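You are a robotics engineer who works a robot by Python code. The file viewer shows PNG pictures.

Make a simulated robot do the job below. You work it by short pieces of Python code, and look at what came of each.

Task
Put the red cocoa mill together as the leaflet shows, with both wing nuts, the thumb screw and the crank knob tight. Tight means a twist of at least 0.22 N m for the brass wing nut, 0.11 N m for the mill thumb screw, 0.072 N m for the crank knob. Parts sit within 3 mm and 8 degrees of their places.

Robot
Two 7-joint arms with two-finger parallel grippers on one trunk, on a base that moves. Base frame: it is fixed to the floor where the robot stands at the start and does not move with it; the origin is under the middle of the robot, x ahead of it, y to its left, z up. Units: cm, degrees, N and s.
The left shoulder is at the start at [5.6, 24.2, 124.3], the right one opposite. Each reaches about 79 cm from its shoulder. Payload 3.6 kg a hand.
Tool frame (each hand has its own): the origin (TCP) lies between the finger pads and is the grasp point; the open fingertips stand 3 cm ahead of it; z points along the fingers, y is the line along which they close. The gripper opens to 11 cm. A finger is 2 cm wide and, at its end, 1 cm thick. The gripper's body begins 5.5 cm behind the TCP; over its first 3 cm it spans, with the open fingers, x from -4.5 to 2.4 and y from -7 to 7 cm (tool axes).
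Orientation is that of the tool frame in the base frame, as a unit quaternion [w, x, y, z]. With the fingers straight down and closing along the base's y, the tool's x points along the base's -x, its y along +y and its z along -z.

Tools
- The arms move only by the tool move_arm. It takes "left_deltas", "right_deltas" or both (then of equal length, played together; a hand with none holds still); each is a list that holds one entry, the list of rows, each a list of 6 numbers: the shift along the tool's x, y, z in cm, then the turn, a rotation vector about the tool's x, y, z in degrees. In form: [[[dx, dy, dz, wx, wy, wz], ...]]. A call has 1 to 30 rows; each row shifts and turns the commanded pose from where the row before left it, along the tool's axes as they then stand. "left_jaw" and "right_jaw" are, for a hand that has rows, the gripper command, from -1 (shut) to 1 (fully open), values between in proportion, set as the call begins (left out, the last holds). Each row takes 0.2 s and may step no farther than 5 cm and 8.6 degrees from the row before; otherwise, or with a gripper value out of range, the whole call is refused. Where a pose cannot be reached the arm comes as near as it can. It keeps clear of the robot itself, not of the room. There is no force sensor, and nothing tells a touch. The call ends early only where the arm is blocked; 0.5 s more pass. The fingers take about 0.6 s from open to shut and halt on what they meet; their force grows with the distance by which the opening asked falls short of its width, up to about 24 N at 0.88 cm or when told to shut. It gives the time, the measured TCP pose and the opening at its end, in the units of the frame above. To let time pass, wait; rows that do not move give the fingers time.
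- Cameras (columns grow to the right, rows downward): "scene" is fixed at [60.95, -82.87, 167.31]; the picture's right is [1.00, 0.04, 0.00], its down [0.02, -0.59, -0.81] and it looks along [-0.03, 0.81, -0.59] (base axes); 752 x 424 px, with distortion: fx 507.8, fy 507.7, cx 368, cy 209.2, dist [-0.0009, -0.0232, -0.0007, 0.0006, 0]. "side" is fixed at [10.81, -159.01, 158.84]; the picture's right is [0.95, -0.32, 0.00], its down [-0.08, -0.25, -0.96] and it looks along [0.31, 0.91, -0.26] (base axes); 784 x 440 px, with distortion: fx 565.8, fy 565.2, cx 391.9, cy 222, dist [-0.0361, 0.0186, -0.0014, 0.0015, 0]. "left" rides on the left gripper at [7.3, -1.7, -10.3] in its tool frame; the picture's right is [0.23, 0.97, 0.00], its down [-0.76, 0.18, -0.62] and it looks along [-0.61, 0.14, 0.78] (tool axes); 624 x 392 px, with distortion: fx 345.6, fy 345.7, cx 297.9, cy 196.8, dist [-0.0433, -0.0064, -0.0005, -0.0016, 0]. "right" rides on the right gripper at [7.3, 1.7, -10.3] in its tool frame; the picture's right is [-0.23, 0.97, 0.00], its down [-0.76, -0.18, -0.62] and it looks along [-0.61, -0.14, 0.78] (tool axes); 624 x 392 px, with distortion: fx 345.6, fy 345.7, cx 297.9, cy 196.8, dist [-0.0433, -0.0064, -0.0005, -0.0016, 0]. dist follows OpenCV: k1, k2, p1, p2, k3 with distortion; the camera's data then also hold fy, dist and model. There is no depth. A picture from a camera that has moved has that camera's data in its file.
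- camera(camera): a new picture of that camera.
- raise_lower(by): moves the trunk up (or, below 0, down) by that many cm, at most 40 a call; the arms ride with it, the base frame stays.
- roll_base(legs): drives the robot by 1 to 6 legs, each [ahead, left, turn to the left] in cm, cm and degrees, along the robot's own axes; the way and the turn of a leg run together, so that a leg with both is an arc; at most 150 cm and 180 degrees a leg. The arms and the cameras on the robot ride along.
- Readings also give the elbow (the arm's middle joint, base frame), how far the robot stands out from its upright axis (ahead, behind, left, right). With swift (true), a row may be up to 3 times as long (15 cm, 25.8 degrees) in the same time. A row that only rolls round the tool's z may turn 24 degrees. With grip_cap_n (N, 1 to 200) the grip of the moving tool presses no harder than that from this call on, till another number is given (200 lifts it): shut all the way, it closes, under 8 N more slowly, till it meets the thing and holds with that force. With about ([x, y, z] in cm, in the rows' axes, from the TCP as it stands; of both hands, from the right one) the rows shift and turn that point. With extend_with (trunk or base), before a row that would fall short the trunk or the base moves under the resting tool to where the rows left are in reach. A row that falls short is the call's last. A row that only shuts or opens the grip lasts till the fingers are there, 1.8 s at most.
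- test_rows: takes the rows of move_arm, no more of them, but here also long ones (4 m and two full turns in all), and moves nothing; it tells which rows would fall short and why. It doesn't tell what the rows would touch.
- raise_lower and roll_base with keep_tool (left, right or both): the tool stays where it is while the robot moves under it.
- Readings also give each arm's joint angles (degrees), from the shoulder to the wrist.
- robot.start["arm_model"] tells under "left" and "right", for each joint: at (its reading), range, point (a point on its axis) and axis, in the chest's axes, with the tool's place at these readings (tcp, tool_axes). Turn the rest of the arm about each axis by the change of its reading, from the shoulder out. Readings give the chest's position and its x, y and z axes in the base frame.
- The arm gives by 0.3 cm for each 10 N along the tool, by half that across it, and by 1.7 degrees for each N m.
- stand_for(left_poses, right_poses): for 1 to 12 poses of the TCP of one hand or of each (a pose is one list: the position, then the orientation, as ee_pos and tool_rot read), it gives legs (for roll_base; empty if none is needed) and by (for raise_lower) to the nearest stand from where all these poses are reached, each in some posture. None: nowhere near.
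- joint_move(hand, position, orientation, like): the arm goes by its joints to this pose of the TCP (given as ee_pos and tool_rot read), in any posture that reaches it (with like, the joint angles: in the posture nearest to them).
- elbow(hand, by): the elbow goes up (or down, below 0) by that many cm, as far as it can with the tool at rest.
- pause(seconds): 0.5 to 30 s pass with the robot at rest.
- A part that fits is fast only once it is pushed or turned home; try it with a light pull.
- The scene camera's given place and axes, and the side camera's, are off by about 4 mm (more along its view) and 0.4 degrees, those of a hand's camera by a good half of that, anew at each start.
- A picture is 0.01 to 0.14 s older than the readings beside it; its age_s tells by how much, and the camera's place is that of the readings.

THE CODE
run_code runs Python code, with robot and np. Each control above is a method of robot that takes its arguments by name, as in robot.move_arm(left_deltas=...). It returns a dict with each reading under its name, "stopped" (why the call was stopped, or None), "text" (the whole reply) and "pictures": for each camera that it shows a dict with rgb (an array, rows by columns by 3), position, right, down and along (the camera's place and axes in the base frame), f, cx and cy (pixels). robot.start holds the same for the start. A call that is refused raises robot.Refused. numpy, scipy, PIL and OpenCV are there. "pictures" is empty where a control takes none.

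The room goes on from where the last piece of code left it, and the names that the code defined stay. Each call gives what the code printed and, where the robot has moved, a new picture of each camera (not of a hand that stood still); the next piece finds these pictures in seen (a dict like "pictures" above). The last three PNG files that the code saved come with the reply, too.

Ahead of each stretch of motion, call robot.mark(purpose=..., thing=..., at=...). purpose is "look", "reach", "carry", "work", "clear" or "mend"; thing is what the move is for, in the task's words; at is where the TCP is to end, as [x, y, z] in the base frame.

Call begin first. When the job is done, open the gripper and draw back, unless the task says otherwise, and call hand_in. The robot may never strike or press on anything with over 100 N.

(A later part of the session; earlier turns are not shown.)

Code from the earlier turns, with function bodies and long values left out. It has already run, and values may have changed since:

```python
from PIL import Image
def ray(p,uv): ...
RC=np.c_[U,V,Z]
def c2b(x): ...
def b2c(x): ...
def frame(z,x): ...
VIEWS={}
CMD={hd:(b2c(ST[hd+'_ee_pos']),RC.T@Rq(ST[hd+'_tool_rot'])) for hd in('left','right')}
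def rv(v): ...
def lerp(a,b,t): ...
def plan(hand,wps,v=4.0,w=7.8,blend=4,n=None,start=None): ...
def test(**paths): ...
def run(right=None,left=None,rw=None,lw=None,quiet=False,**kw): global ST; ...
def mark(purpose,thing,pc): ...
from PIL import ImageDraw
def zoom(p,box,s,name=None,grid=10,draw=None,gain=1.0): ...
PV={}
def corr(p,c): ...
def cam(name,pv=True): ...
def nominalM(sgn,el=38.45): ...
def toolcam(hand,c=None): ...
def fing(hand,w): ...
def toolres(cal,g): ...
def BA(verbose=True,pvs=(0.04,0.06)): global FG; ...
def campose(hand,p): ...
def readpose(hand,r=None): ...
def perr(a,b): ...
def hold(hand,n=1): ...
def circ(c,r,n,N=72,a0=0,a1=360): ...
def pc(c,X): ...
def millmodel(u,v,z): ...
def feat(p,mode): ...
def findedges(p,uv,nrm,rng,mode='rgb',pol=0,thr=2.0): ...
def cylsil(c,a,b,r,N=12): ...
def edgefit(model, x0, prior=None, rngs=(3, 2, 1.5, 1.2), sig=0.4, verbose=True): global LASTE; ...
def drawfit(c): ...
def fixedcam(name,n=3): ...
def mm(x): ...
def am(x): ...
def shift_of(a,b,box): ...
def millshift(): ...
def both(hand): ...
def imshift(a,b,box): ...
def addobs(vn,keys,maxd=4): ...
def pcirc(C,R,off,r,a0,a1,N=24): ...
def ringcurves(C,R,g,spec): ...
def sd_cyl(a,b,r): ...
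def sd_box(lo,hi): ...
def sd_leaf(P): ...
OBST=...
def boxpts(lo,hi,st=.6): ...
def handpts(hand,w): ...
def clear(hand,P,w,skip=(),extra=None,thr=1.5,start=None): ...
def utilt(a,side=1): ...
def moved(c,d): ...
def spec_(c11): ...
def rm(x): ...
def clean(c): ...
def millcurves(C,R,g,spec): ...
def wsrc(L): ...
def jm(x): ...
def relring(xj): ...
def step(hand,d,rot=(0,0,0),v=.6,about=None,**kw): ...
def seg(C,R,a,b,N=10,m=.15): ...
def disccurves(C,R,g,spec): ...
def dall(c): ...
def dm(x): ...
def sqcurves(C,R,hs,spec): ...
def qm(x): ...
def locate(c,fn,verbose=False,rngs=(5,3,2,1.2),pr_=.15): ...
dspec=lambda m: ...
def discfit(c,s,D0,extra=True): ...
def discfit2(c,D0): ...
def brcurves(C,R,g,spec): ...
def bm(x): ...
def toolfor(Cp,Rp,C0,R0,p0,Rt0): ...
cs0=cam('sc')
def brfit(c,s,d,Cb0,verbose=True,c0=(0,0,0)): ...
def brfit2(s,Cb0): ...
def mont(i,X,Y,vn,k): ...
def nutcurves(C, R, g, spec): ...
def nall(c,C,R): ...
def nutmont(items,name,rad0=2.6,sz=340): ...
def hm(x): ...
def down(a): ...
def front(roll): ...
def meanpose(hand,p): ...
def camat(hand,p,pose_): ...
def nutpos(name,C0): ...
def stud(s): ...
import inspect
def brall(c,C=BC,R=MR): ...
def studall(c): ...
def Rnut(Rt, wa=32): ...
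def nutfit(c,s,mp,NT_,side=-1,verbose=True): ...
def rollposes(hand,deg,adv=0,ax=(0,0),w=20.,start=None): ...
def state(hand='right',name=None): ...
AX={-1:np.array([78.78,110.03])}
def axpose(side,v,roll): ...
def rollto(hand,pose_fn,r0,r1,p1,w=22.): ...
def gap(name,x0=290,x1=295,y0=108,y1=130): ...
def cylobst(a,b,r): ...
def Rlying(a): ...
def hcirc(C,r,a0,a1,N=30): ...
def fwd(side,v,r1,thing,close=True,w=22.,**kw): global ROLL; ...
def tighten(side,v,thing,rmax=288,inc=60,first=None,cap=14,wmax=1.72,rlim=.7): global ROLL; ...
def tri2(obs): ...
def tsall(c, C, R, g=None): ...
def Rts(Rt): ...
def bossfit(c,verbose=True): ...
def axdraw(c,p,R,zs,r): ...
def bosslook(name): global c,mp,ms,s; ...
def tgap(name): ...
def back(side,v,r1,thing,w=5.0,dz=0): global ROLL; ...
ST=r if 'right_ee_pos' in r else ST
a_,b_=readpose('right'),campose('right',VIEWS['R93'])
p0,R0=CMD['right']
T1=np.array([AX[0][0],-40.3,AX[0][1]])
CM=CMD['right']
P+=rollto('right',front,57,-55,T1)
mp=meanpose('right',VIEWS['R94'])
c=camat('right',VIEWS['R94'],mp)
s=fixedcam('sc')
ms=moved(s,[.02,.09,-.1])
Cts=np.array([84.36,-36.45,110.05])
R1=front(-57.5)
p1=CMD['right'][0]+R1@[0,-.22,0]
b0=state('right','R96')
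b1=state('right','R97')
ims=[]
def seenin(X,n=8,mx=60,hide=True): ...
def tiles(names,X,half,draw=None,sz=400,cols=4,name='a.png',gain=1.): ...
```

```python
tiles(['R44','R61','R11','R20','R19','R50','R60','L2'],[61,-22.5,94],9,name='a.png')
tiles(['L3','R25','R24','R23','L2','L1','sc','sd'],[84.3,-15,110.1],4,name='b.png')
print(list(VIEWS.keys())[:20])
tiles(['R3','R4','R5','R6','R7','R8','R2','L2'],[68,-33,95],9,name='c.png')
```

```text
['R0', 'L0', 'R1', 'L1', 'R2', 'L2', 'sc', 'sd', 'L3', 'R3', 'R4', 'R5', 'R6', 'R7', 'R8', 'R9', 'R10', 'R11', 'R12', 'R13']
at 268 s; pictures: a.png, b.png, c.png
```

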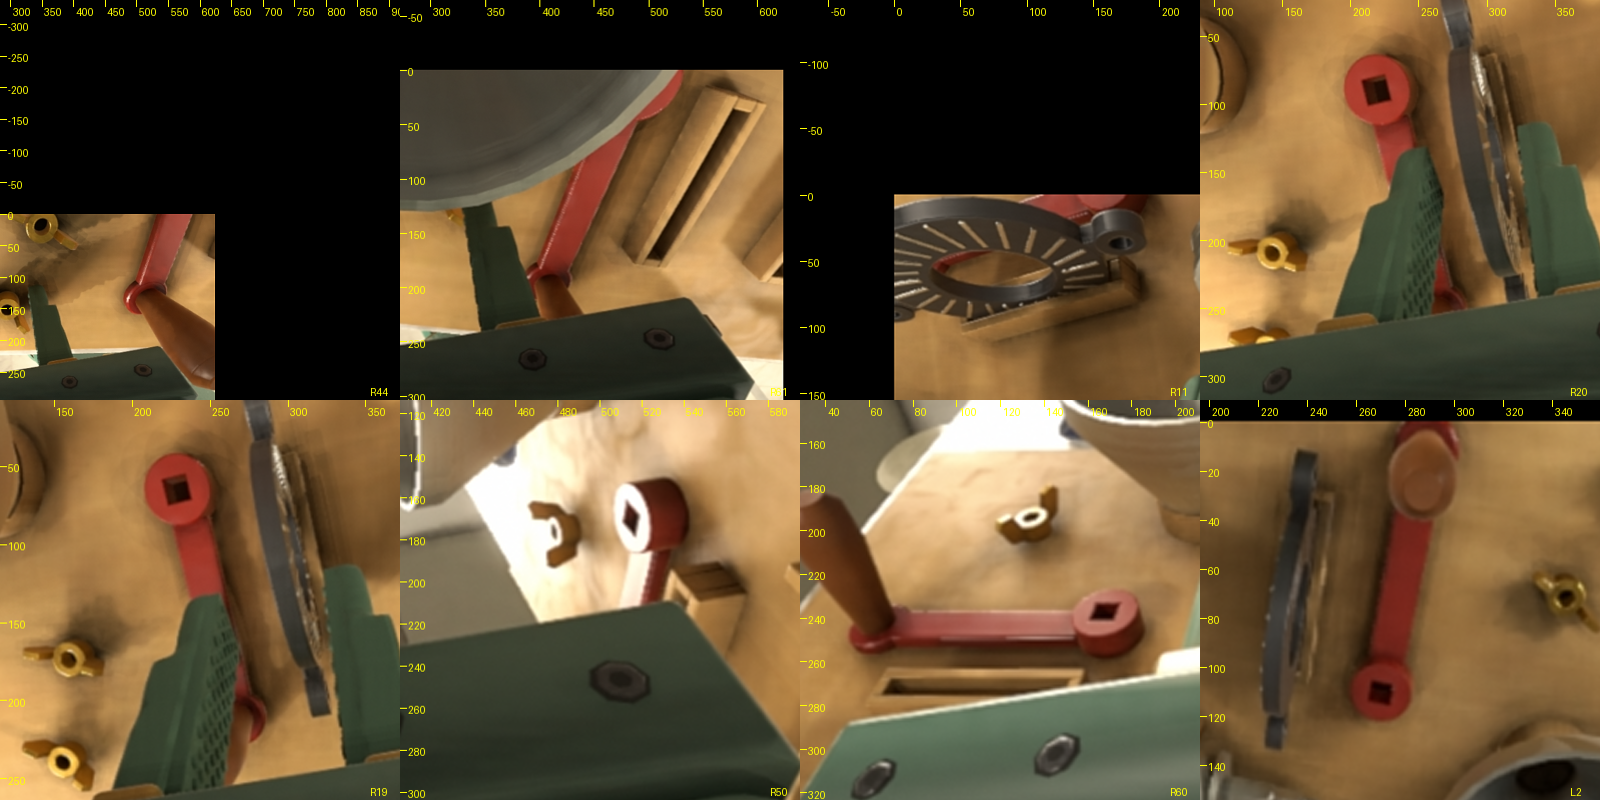

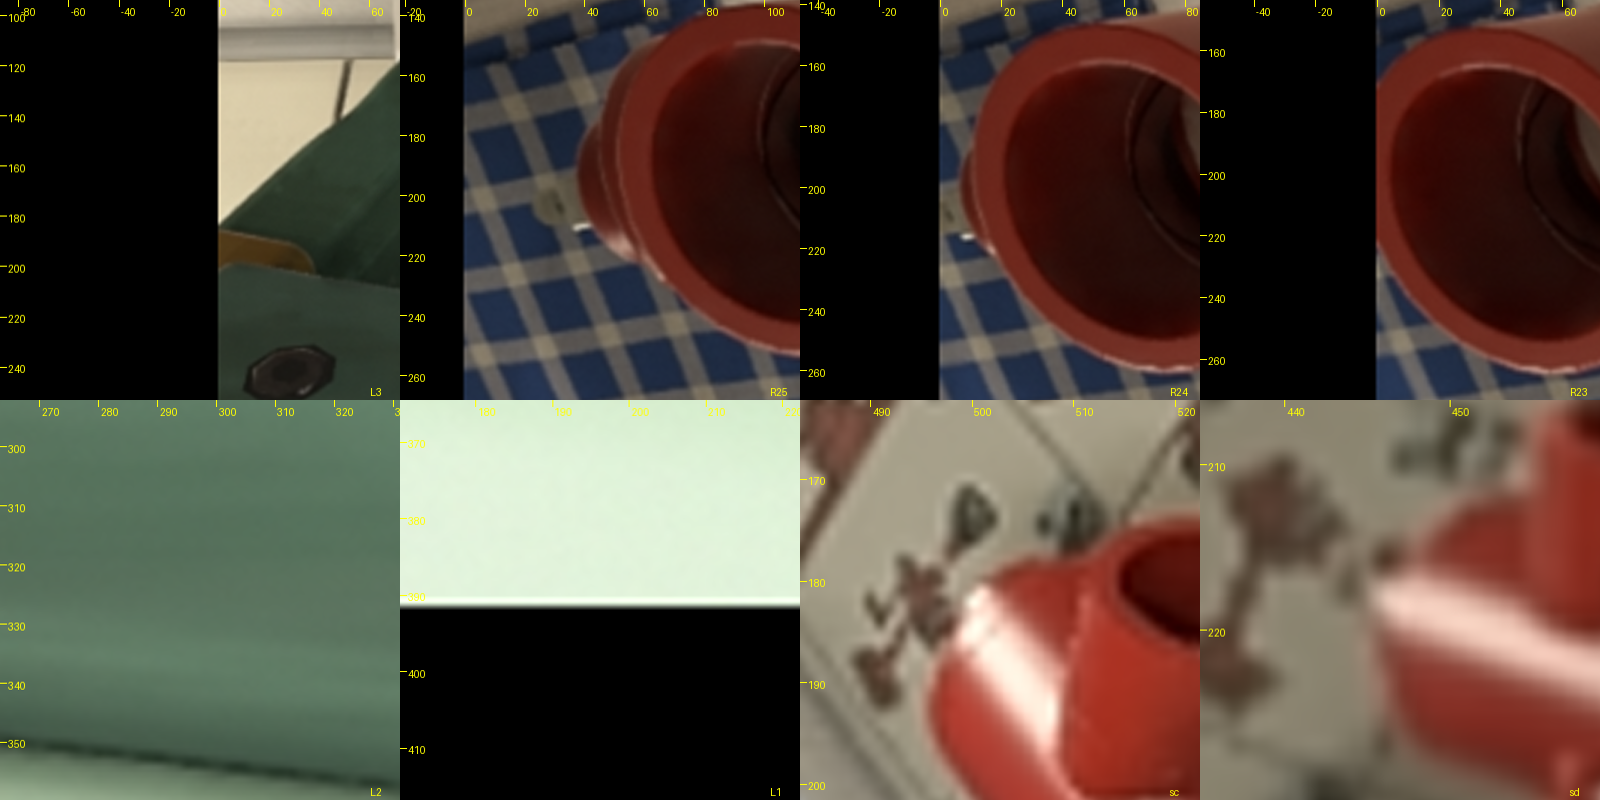

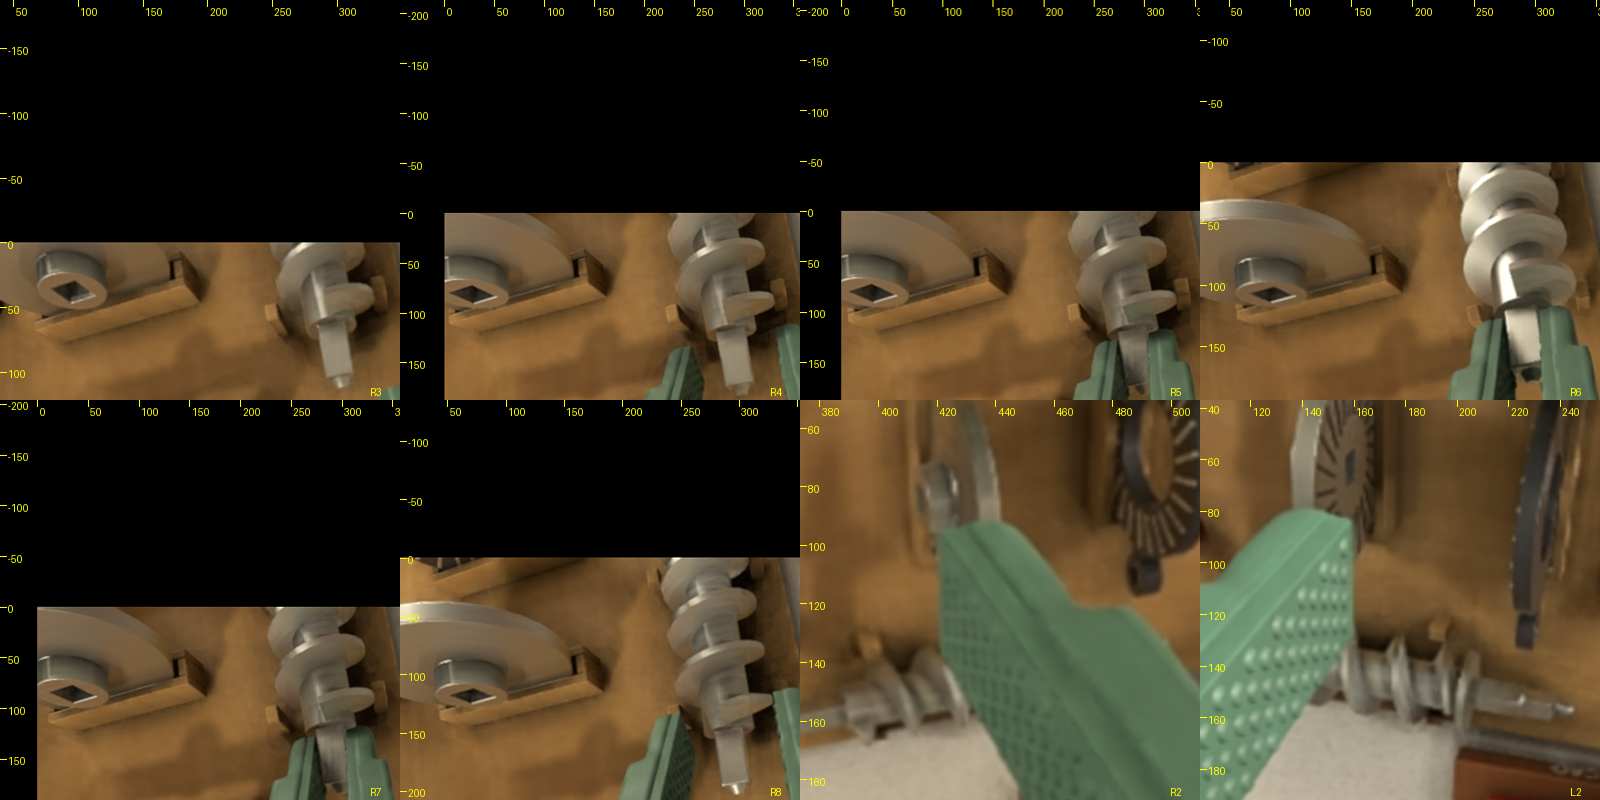

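```python
def Cm(n):
    v=VIEWS[n]
    if n in PV or n in('sc','sd'): return cam(n)
    a=campose(v['hand'],v); b=(b2c(v['tp']),RC.T@v['tR']); return camat(v['hand'],v,lerp(a,b,.5))
# crank frame: origin hub centre on its inner (board side) face; x toward the handle; z toward the handle side
KG=np.array([1.4,1.6,.55,.72,.95,.3,11.2,1.05]) # hub r, hub h, half square, arm half width, arm top, arm bottom, length, eye r
def kcurves(C,R,g,spec):
    rh,hh,a,w,zt,zb,L_,re=g; C=np.array(C); out=[]
    def circ_(x,z,r,a0,a1,N=24): t=np.radians(np.linspace(a0,a1,N)); return C+np.c_[x+r*np.cos(t),r*np.sin(t),np.full(N,z)]@R.T
    for c,k,a0,a1,*o in spec:
        o=dict(o[0]) if o else {}; o['src']=c.get('src',c)
        if k=='top': out.append((c,circ_(0,hh,rh,a0,a1),o))
        elif k=='bot': out.append((c,circ_(0,0,rh,a0,a1),o))
        elif k=='eye': out.append((c,circ_(L_,zt,re,a0,a1),o))
        elif k in('sq','sqb'):
            Q=[(a,a),(-a,a),(-a,-a),(a,-a),(a,a)]; z=hh if k=='sq' else 0
            for i in a0: out.append((c,seg(C,R,[*Q[i],z],[*Q[i+1],z],8,a1),o))
        elif k[0]=='a': s_=1 if k[2]=='+' else -1; z=zt if k[1]=='t' else zb; out.append((c,seg(C,R,[a0,s_*w,z],[a1,s_*w,z],16,0),o))
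    return out
def kall(c,C,R,g=None): return [(pc(c,X),(0,255,255),'line') for c_,X,o in kcurves(C,R,KG if g is None else g,[(c,'top',0,360),(c,'bot',0,360),(c,'eye',0,360),(c,'sq',(0,1,2,3),0)]+[(c,k,1.2,10.4) for k in('at+','at-','ab+','ab-')])]
KC=np.array([65.88,-22.53,91.85]); KR=rv([0,0,180])
VK={n:Cm(n) for n in('R19','R20','R50','R60','R61','R44','L2','R46','R55')}
ims=[]
tiles([VK[n] for n in('R19','R20','R50','R60','L2','R46')],[65,-22.5,92.8],3,draw=lambda c:kall(c,KC,KR),cols=3,sz=500)
tiles([VK[n] for n in('R19','R44','R61','R60','L2')]+[cs0],[56,-22.5,94.5],5,draw=lambda c:kall(c,KC,KR),cols=3,sz=500,name='b.png')
```

```text
at 268 s; pictures: a.png, b.png
```

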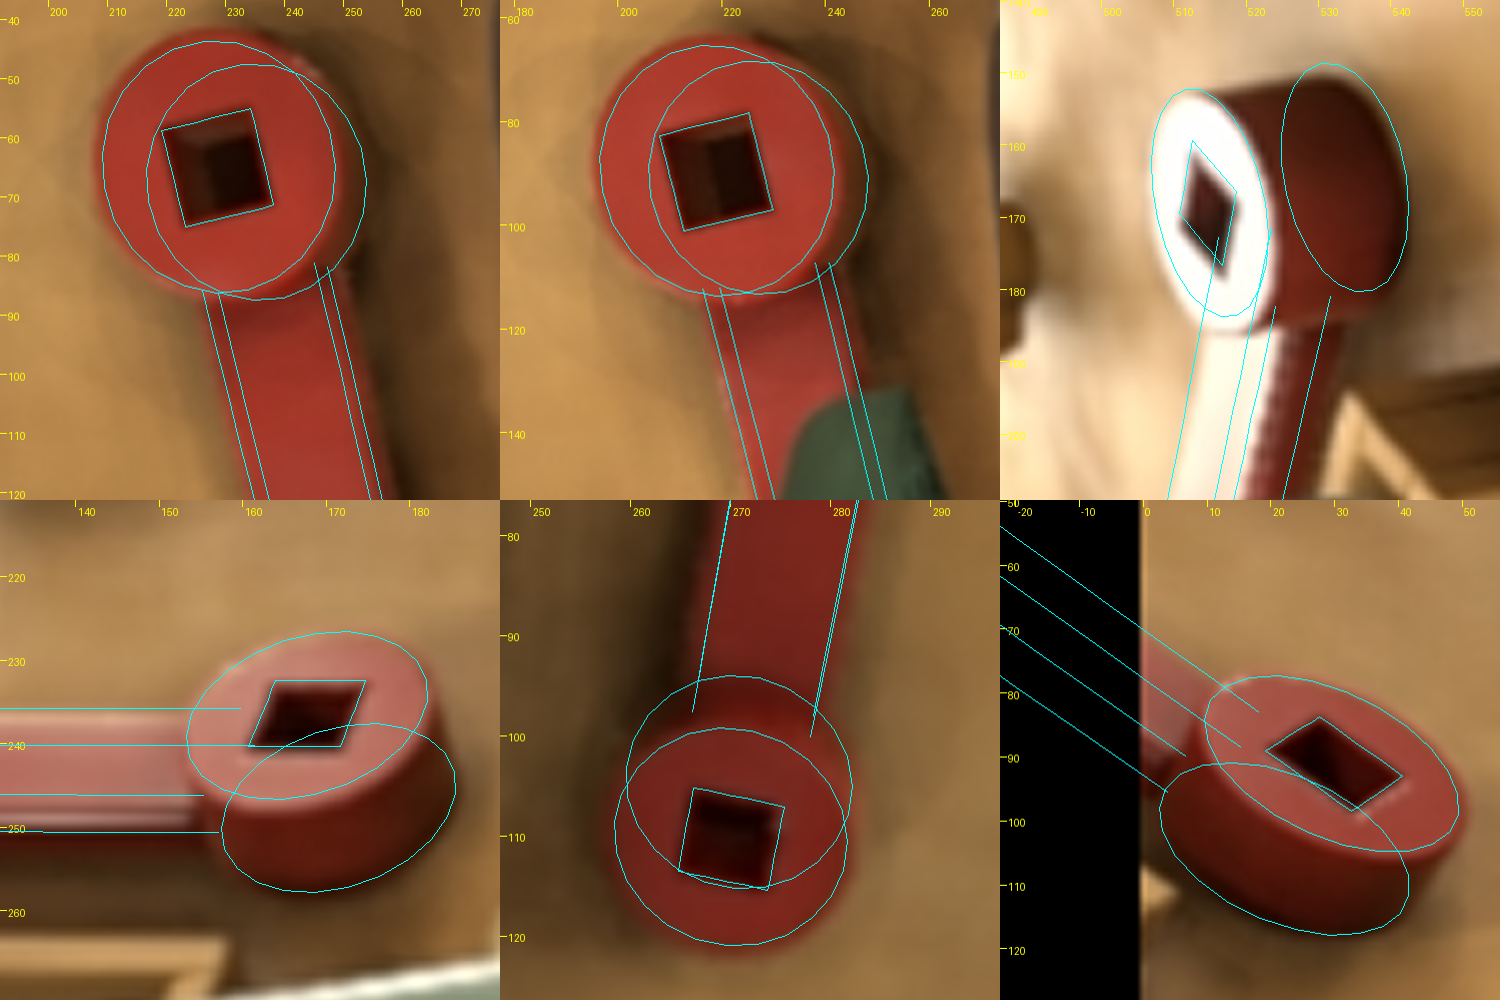

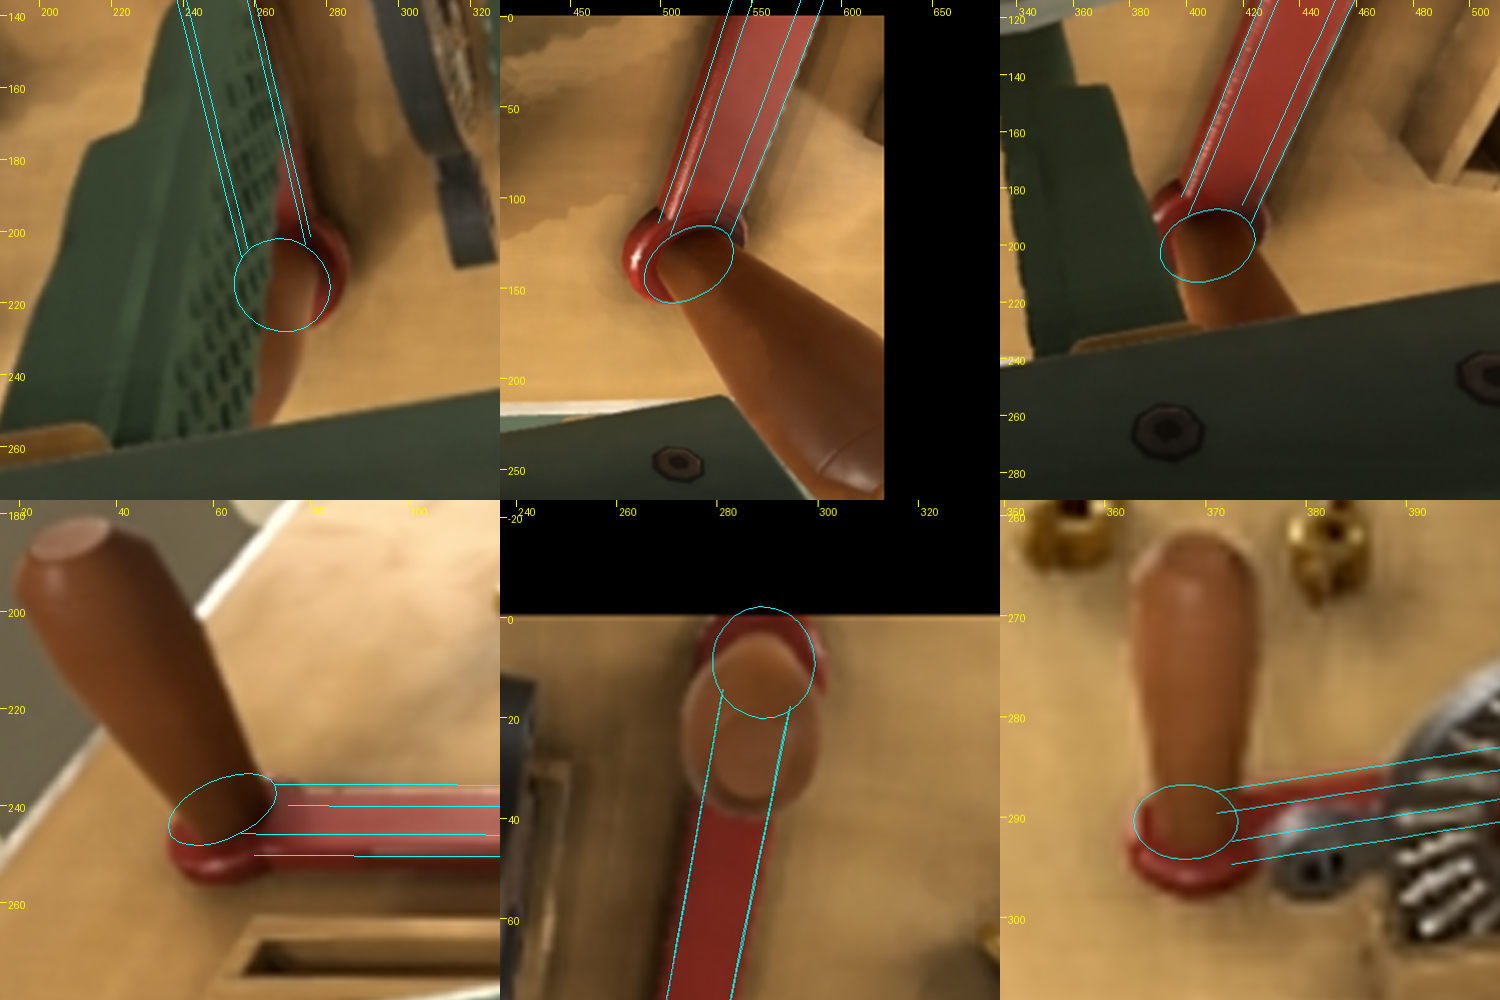

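```python
KG=np.array([1.5,1.6,.53,.85,.65,.05,11.1,1.25])
names=['R19','R20','R50','R60','R61','R44','L2','R46']
def f(x):
    C=np.array([x[0],x[1],91.85]); R=rv([0,0,180+x[2]]); g=KG.copy(); g[:5]=x[3:8]; m={n:moved(VK[n],x[8+3*i:11+3*i]) for i,n in enumerate(names)}; cc={'mode':'c'}; rr={'mode':'r'}
    return kcurves(C,R,g,[(m['R19'],'sq',(0,1,2,3),.2,rr),(m['R20'],'sq',(0,1,2,3),.2,rr),(m['R60'],'sq',(0,1,2,3),.2,rr),(m['R46'],'sq',(0,1,2,3),.2,rr),(m['R50'],'sq',(0,1,2,3),.2,rr),(m['L2'],'sq',(0,1,2,3),.2,rr),
      (m['R19'],'top',170,320,cc),(m['R20'],'top',170,320,cc),(m['R60'],'top',200,320,cc),(m['R46'],'top',190,300,cc),(m['L2'],'top',80,280,cc),
      (m['R19'],'at-',2,4.5,cc),(m['R20'],'at-',2,7,cc),(m['R60'],'at-',2.5,9,cc),(m['R44'],'at+',6,9.5,cc),(m['R61'],'at+',3,9.5,cc),(m['L2'],'at-',2.5,8,cc),(m['L2'],'at+',2.5,8,cc)])
x=edgefit(f,[65.88,-22.53,0,*KG[:5]]+[0]*24,[.3,.3,1,.2,.2,.1,.2,.2]+[.06]*24,rngs=(3,2,1.5,1.2))
KC=np.array([x[0],x[1],91.85]); KR=rv([0,0,180+x[2]]); KG[:5]=x[3:8]
tiles([VK[n] for n in('R19','R50','R60','R61','L2','R46')],[64,-22.5,92.8],4,draw=lambda c:kall(c,KC,KR),cols=3,sz=500)
# housing corners
tc=toolcam('right')
for uv in [(52,288),(5,365),(540,210),(597,290)]:
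    d_=ray(tc,uv); o=tc['position']; print(uv,'x=2.4:',(o+d_*(2.4-o[0])/d_[0]).round(2),'z=-5.5:',(o+d_*(-5.5-o[2])/d_[2]).round(2))
print([(a,b) for a,b,_ in seenin([68.75,-13.15,100])])
```

```text
fit [65.873, -22.558, -0.07, 1.47, 1.619, 0.549, 0.859, 0.725, -0.037, -0.027, -0.034, -0.021, -0.026, -0.028, 0.105, 0.08, -0.007, -0.005, 0.032, 0.046, -0.0, -0.051, 0.029, -0.0, 0.014, -0.011, -0.018, -0.003, -0.007, -0.022, -0.018, 0.004] 
 +- [0.027, 0.027, 0.114, 0.007, 0.036, 0.003, 0.01, 0.042, 0.029, 0.029, 0.055, 0.028, 0.03, 0.053, 0.043, 0.046, 0.039, 0.034, 0.044, 0.045, 0.06, 0.041, 0.054, 0.06, 0.045, 0.052, 0.037, 0.027, 0.055, 0.029, 0.048, 0.043] 
 res [(8, -0.02, 0.09), (8, 0.16, 0.04), (8, 0.05, 0.03), (8, 0.1, 0.1), (8, -0.0, 0.03), (8, 0.16, 0.07), (8, -0.03, 0.03), (8, 0.12, 0.1), (8, -0.1, 0.03), (8, -0.03, 0.06), (8, -0.14, 0.06), (8, -0.07, 0.08), (8, -0.3, 0.04), (8, 0.01, 0.06), (8, -0.18, 0.03), (8, 0.03, 0.06), (8, -0.09, 0.07), (8, -0.0, 0.06), (8, -0.18, 0.07), (8, 0.06, 0.1), (8, -0.02, 0.05), (8, -0.03, 0.06), (8, -0.17, 0.18), (8, -0.03, 0.04), (24, 0.03, 0.12), (24, -0.04, 0.06), (24, -0.0, 0.11), (24, -0.08, 0.09), (24, 0.05, 0.05), (16, -0.09, 0.1), (8, 0.1, 0.36), (16, 0.08, 0.25), (16, -0.01, 0.17), (16, 0.01, 0.17), (16, 0.09, 0.1), (16, 0.02, 0.13)]
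(52, 288) x=2.4: [ 2.4  -5.28 -5.77] z=-5.5: [ 2.11 -5.68 -5.5 ]
(5, 365) x=2.4: [ 2.4  -5.26 -7.66] z=-5.5: [ -1.33 -10.46  -5.5 ]
(540, 210) x=2.4: [ 2.4   5.48 -5.83] z=-5.5: [ 2.04  5.72 -5.5 ]
(597, 290) x=2.4: [ 2.4   5.4  -7.66] z=-5.5: [-1.34  7.89 -5.5 ]
[(18.1, 'R19'), (27.3, 'R14'), (28.0, 'R27'), (31.1, 'R53'), (31.2, 'R49'), (31.5, 'R48'), (31.6, 'R97'), (31.7, 'R47'), (32.4, 'R46'), (36.0, 'R50'), (37.2, 'R42'), (37.5, 'R60'), (37.6, 'R41'), (39.1, 'R2'), (39.4, 'L2'), (40.6, 'R40'), (41.1, 'R75'), (41.5, 'R39'), (42.0, 'R38'), (44.8, 'R92'), (44.8, 'R93'), (51.0, 'L1'), (62.6, 'L0'), (66.7, 'R0'), (108.1, 'sc'), (182.6, 'sd')]
at 268 s; pictures: a.png
```

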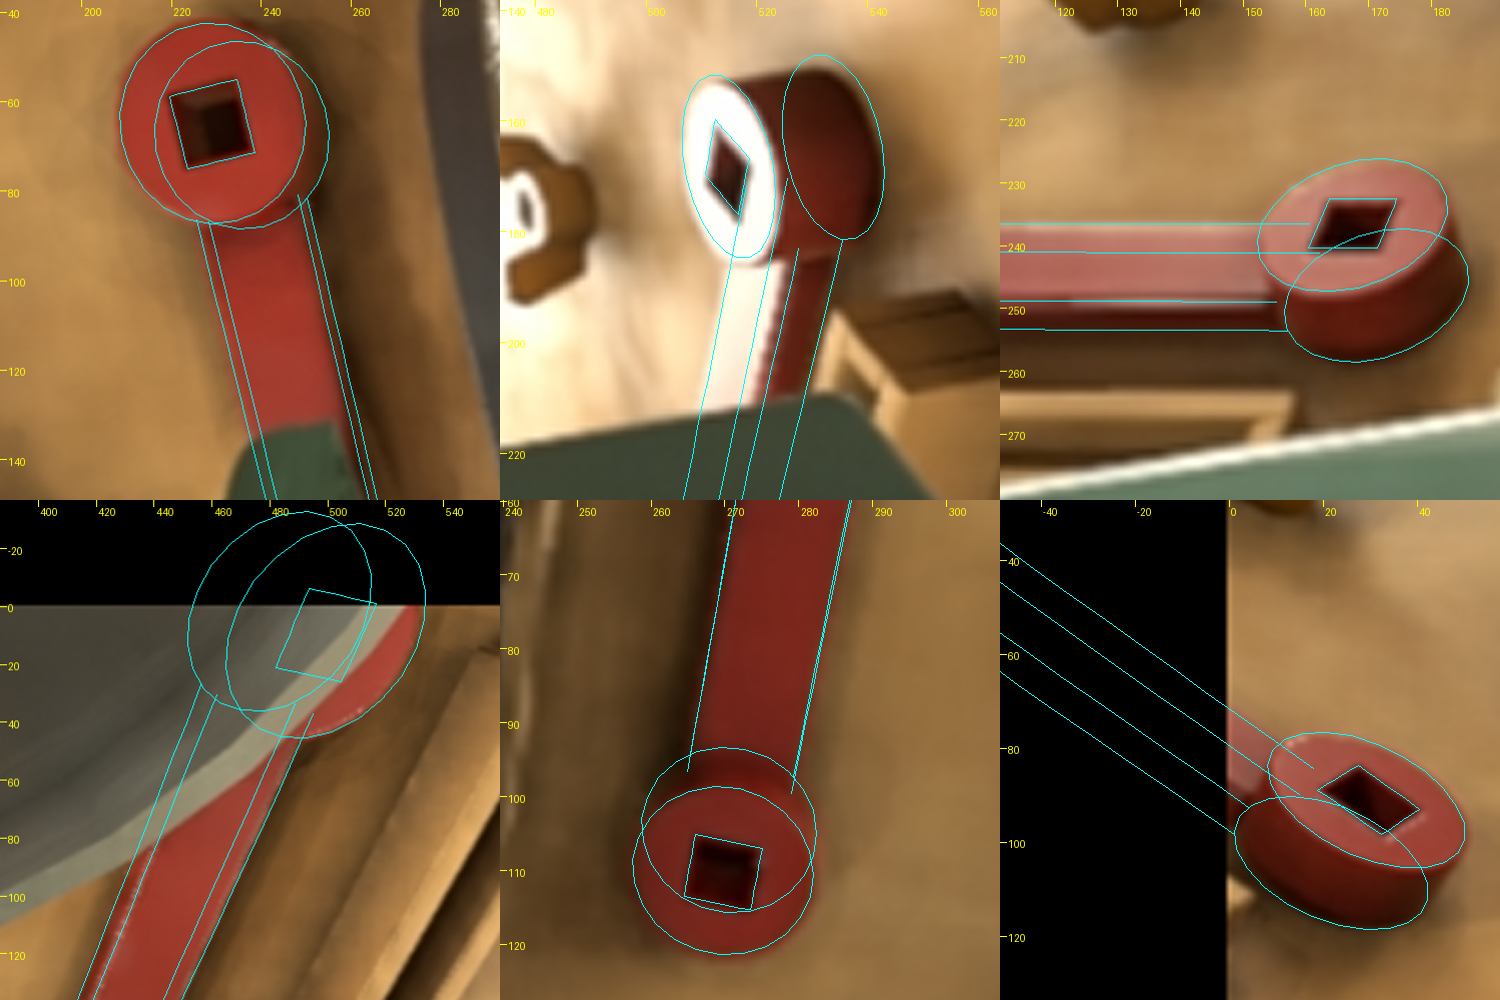

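```python
for n in('R53','R97','R42','R75','R14','R27','R40','R2','L1','L0','R62'): VK[n]=Cm(n)
HC=np.array([68.75,-13.15,101.4]); HR=5.85
dr=lambda c:[(pc(c,hcirc(HC,HR,0,360,60)),(0,255,255),'line')]
tiles([VK[n] for n in('R60','R50','R53','R42','R97','R75','L2')]+[cs0],[68.75,-13.15,97.5],8,draw=dr)
```

```text
at 268 s; pictures: a.png
```

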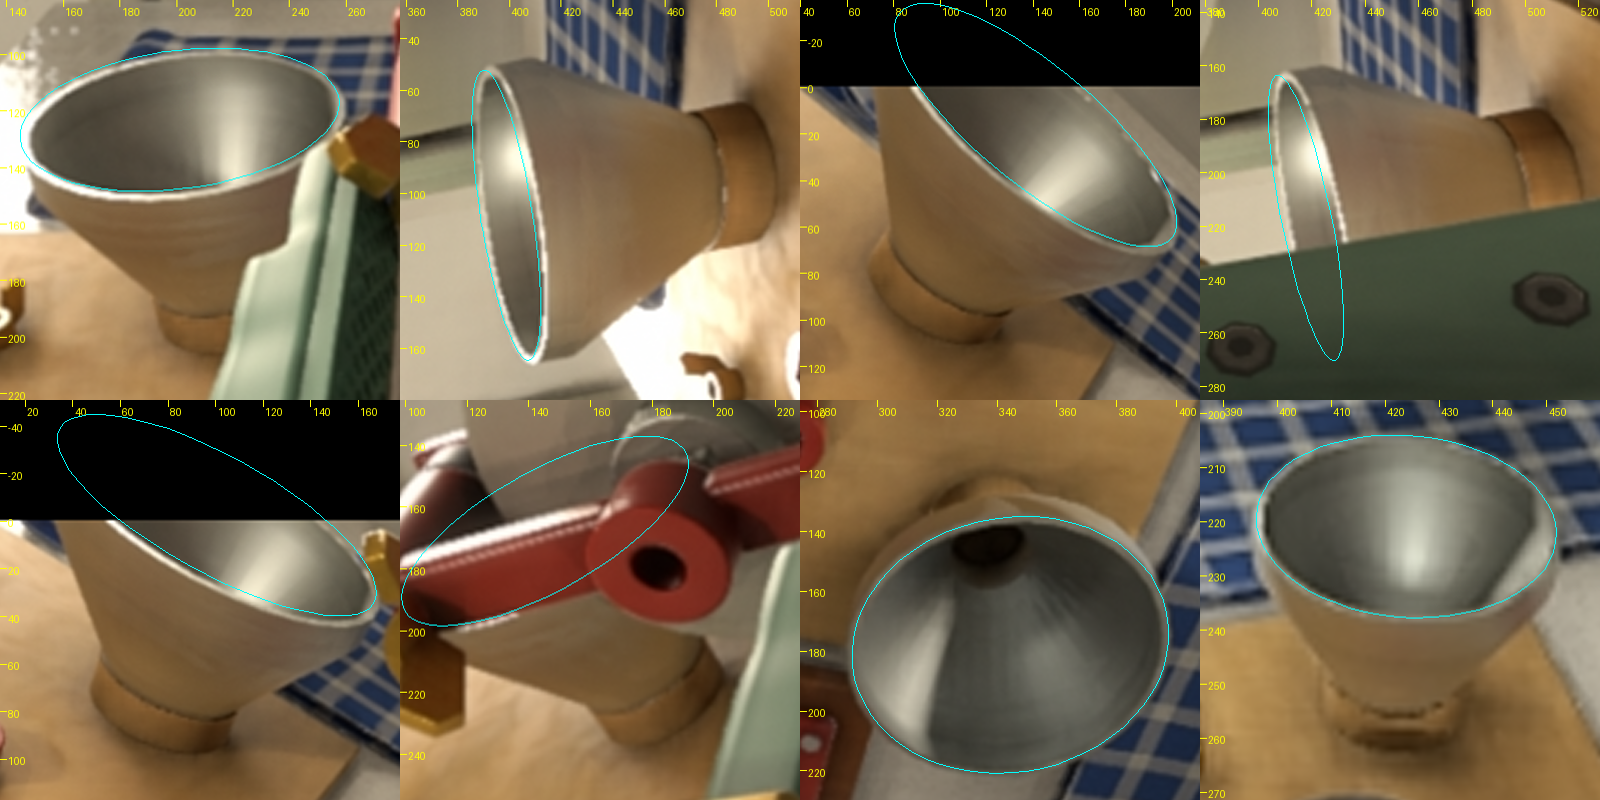

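```python
names=['R60','R50','R53','R42','R97','L2','R61','R62']
HC=np.array([68.78,-13.15,101.2]); HR=5.87
def f(x):
    C=x[:3]; m={n:moved(VK[n],x[5+3*i:8+3*i]) for i,n in enumerate(names)}; L=[]
    def add(n,r,a0,a1,**o): o['src']=VK[n]; L.append((m[n],hcirc(C,r,a0,a1,24),o))
    add('R61',x[3],140,250,mode='c'); add('R62',x[3],160,225,mode='c'); add('R61',x[4],130,250,mode='r',thr=1.); add('R62',x[4],130,250,mode='r',thr=1.)
    add('R60',x[3],70,170,mode='r'); add('R50',x[3],90,140,mode='r'); add('R42',x[3],60,120,mode='r'); add('L2',x[3],-50,60,mode='r'); add('R53',x[3],20,60,mode='r')
    add('R60',x[4],250,320,mode='r'); add('R50',x[4],270,340,mode='r')
    return L
x=edgefit(f,[*HC,HR,HR-.22]+[0]*24,[.3,.3,.3,.2,.2]+[.06]*24,rngs=(4,3,2,1.5,1.2))
HC=x[:3]; HR=x[3]; HRi=x[4]
dr=lambda c:[(pc(c,hcirc(HC,HR,0,360,60)),(0,255,255),'line'),(pc(c,hcirc(HC,HRi,0,360,60)),(255,0,255),'line'),(pc(c,hcirc(HC-[0,0,1.7],HR,0,360,60)),(0,255,0),'line'),(pc(c,hcirc([HC[0],HC[1],93.8],2.3,0,360,60)),(255,255,0),'line')]
tiles([VK[n] for n in('R60','R50','R42','L2','R61','R62')],[68.75,-13.15,97.5],7,draw=dr,cols=3,sz=520)
```

```text
fit [68.865, -13.094, 101.082, 6.066, 5.764, -0.133, -0.057, 0.009, -0.01, -0.001, -0.02, 0.005, 0.002, 0.005, -0.011, 0.002, 0.044, -0.0, 0.0, -0.0, -0.032, 0.024, -0.024, 0.061, 0.01, -0.006, 0.116, 0.019, -0.003] 
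 +- [0.033, 0.037, 0.032, 0.027, 0.026, 0.05, 0.055, 0.038, 0.057, 0.059, 0.033, 0.049, 0.058, 0.04, 0.06, 0.059, 0.037, 0.06, 0.06, 0.06, 0.047, 0.044, 0.049, 0.037, 0.037, 0.039, 0.037, 0.037, 0.032] 
 res [(21, 0.04, 0.29), (20, -0.07, 0.43), (23, -0.01, 0.33), (19, -0.02, 0.48), (24, -0.69, 0.79), (24, 0.1, 0.48), (23, -0.36, 0.8), (21, 0.11, 0.53), (19, 0.06, 0.59), (23, -0.65, 0.7), (21, 0.06, 0.16)]
at 268 s; pictures: a.png
```

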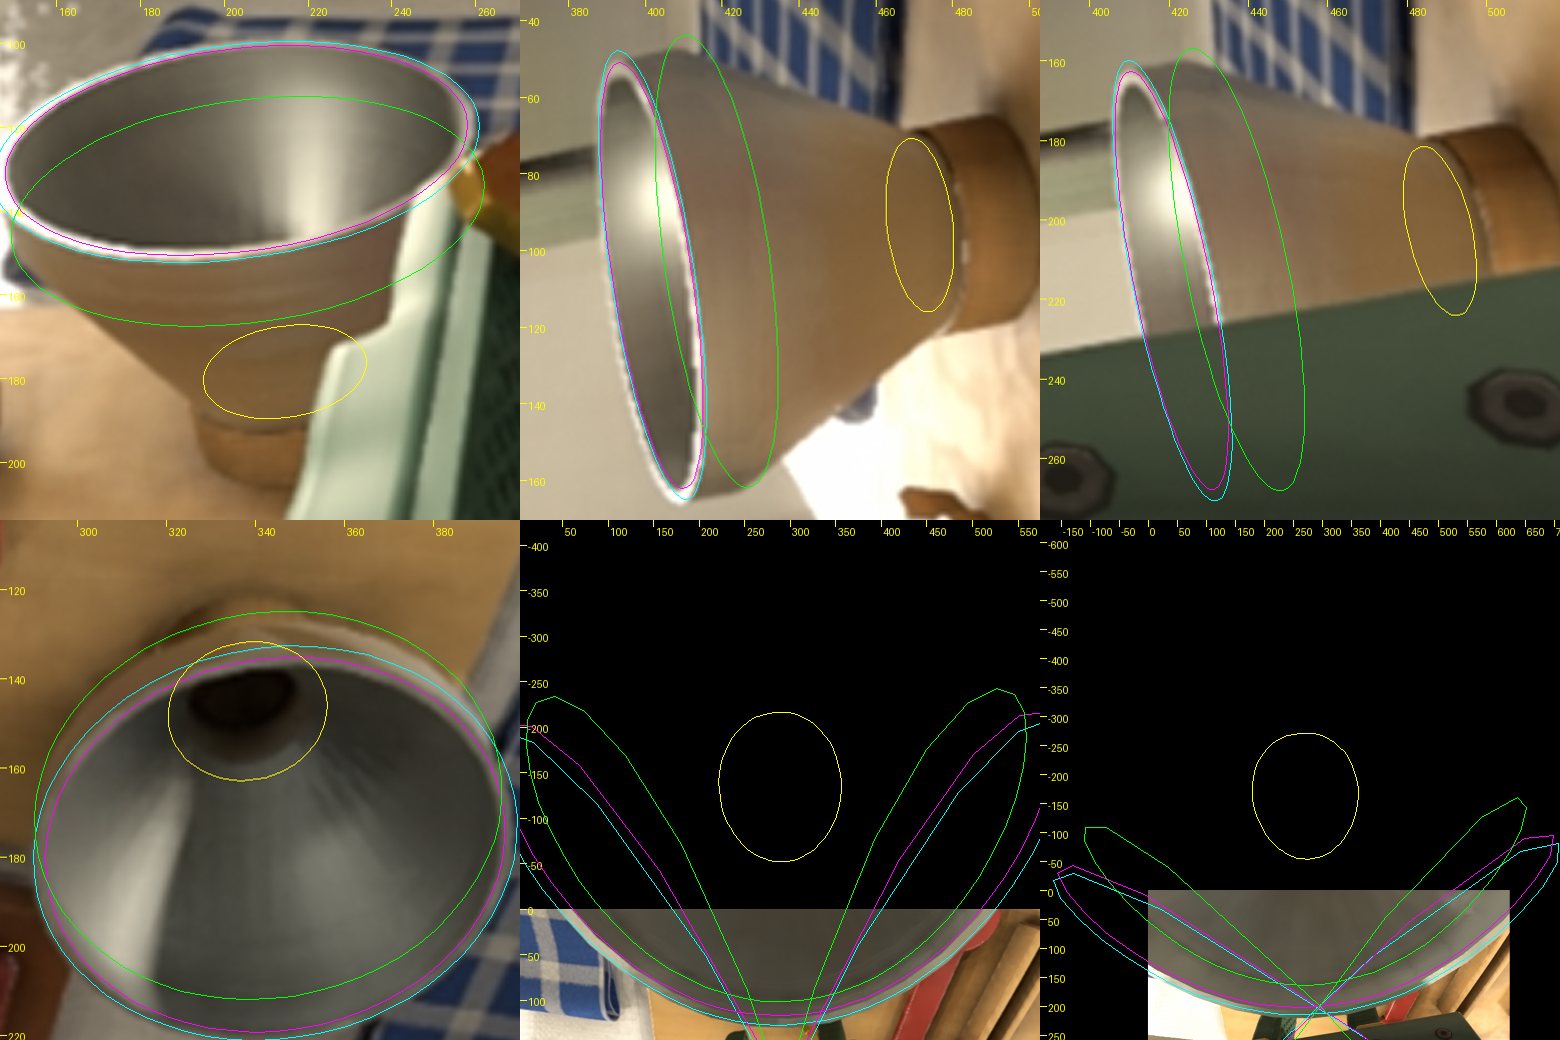

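```python
HC=np.array([68.8,-13.12,101.12]); HR=5.97
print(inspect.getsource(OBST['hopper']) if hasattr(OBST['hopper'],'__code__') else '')
def hopf(Y):
    r=np.hypot(Y[:,0]-HC[0],Y[:,1]-HC[1]); z=Y[:,2]; prof=np.array([[0,91.85],[2.7,91.85],[2.7,93.4],[HR,99.5],[HR,HC[2]],[0,HC[2]]]); P2=np.c_[r,z]; d=np.full(len(Y),1e9)
    for a,b in zip(prof[:-1],prof[1:]):
        t=np.clip((P2-a)@(b-a)/((b-a)@(b-a)),0,1); d=np.minimum(d,np.linalg.norm(P2-a-np.outer(t,b-a),axis=1))
    ins=(z<HC[2])&(r<np.interp(z,prof[1:5,1],prof[1:5,0])); return np.where(ins,-d,d)
OBST['hopper']=hopf; OBST.pop('hopper2',None)
for k in('leftarm','lefthand','leftcam'): OBST.pop(k,None)
OBST['ts']=cylobst([84.36,-33.4,110.05],[84.36,-36.5,110.05],1.95)
_hp=handpts
def handpts(hand,w):
    H=_hp(hand,w); H['body']=np.concatenate([boxpts(np.array([-2,-5.5,-8.5]),np.array([2.4,5.5,-5.7]),.5),boxpts(np.array([-4.5,-7,-8.5]),np.array([.8,7,-5.5]),.8),boxpts(np.array([-4.5,-6,-12]),np.array([3.5,6,-8.5]),1.)]); return H
Rk=frame([np.sin(np.radians(7)),0,-np.cos(np.radians(7))],[np.cos(np.radians(7)),0,np.sin(np.radians(7))])
Gk=np.array([62.5,KC[1],92.12])-3*Rk[:,2]; print(Gk)
A=CMD['left']; print(A, readpose('left'))
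for mid in(90,-90):
    wps=[(np.array([70,-9,113.]),down(mid)),(Gk+[0,0,11],Rk),(Gk+[0,0,3],Rk)]
    P=plan('left',wps,blend=5); print(mid,len(P)); test(left=P[:30]); clear('left',P,3.4,thr=2.5)
clear('left',[(Gk,Rk)],3.4,thr=2.5,start=(Gk+[0,0,3],Rk))
```

```text
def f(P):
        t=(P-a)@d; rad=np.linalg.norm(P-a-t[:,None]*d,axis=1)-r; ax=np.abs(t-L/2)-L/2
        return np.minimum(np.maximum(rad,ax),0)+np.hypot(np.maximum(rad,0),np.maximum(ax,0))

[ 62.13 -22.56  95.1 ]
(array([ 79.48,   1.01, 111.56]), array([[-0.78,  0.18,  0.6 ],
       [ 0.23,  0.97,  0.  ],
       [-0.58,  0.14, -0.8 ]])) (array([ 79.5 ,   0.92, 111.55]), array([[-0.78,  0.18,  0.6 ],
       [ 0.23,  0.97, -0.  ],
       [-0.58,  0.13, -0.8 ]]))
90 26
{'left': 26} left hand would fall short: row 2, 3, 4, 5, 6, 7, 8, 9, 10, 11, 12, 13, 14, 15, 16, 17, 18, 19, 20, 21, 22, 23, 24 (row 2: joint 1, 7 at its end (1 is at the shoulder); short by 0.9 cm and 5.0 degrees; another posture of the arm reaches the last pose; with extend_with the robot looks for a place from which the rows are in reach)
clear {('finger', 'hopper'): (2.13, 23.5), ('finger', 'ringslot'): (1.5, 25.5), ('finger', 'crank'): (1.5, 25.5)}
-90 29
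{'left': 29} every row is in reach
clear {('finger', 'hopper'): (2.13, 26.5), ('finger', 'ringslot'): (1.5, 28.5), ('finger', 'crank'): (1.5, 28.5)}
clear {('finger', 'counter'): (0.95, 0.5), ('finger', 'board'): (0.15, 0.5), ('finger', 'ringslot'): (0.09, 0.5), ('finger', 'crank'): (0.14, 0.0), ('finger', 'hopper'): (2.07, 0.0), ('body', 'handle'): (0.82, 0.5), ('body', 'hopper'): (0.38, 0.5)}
at 268 s; pictures: scene, side
```

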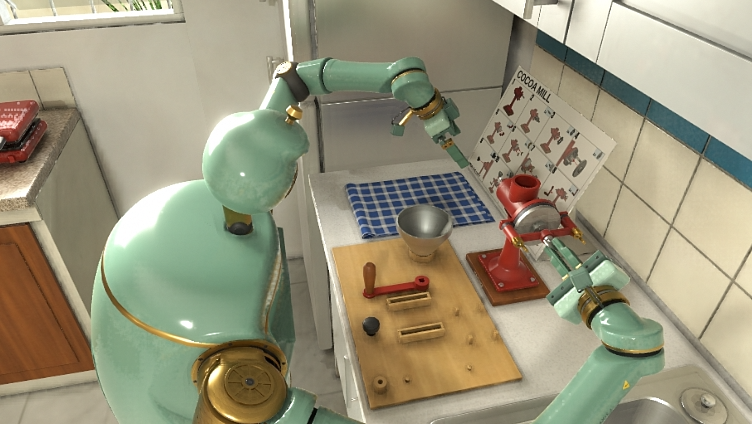

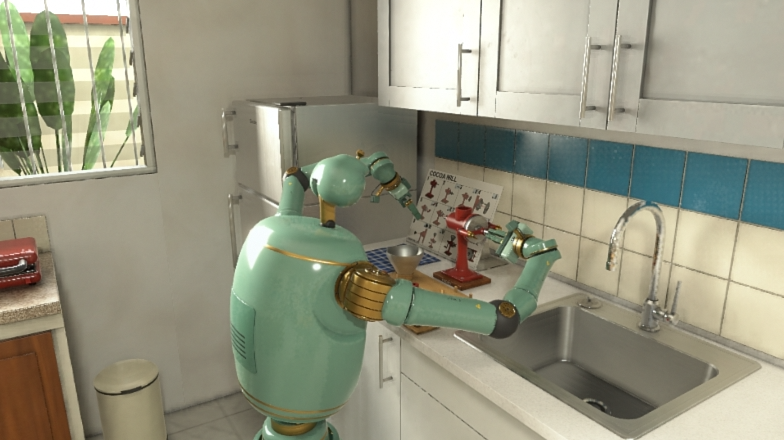

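```python
A=CMD['right']; pr=A[0]+[-1,-8,0]
mark('clear','thumb screw',pr)
r=run(right=hold('right',1)+plan('right',[(A[0]+[0,-4,0],A[1]),(pr,A[1])],v=3.5,blend=1.5),rw=3.0,quiet=True,grip_cap_n=200); state('right','R98')
OBST['rhand']=cylobst(pr+[0,3,0],pr+[0,-25,0],9)
wps=[(np.array([70,-9,113.]),down(-90)),(Gk+[0,0,11],Rk),(Gk+[0,0,3],Rk)]
P=plan('left',wps,blend=5); test(left=P); clear('left',P,2.6,thr=2.5)
mark('reach','crank',Gk)
r=run(left=P,lw=2.6); state('left','L4')
c=Cm('L4'); VK['L4']=c
zoom(c,(150,0,450,260),4,'a.png',draw=kall(c,KC,KR)+[(pc(c,hcirc(HC,HR,180,330,60)),(0,255,255),'line')])
```

```text
tool err xyz [-0.07  0.23  0.08] rot [ 0.41 -0.01  0.1 ] uvz [0.2  0.08 0.13] w 3.01 v -46.22 j7 -143.4 elb [ 56.7 -71.8 101.8] t 269.8
{'left': 29} every row is in reach
clear {('finger', 'hopper'): (2.41, 28.5), ('finger', 'ringslot'): (1.69, 28.5), ('finger', 'crank'): (1.5, 28.5)}
left t 276.5 tcp [ 62.33 -22.35  98.38] err [0.19 0.21 0.28] [ 0.14  0.4  -0.21] w 2.57 q [122.7, 31.0, -93.5, 124.1, -112.6, 104.7, 59.7] elb [ 58.59   6.31 118.41]
tool err xyz [ 0.26 -0.13 -0.23] rot [ 0.11 -0.47  0.18] uvz [0.23 0.13 0.26] w 2.57 v -22.43 j7 59.7 elb [ 58.6   6.3 118.4] t 276.5
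at 276 s; pictures: scene, right, left, side, a.png
```

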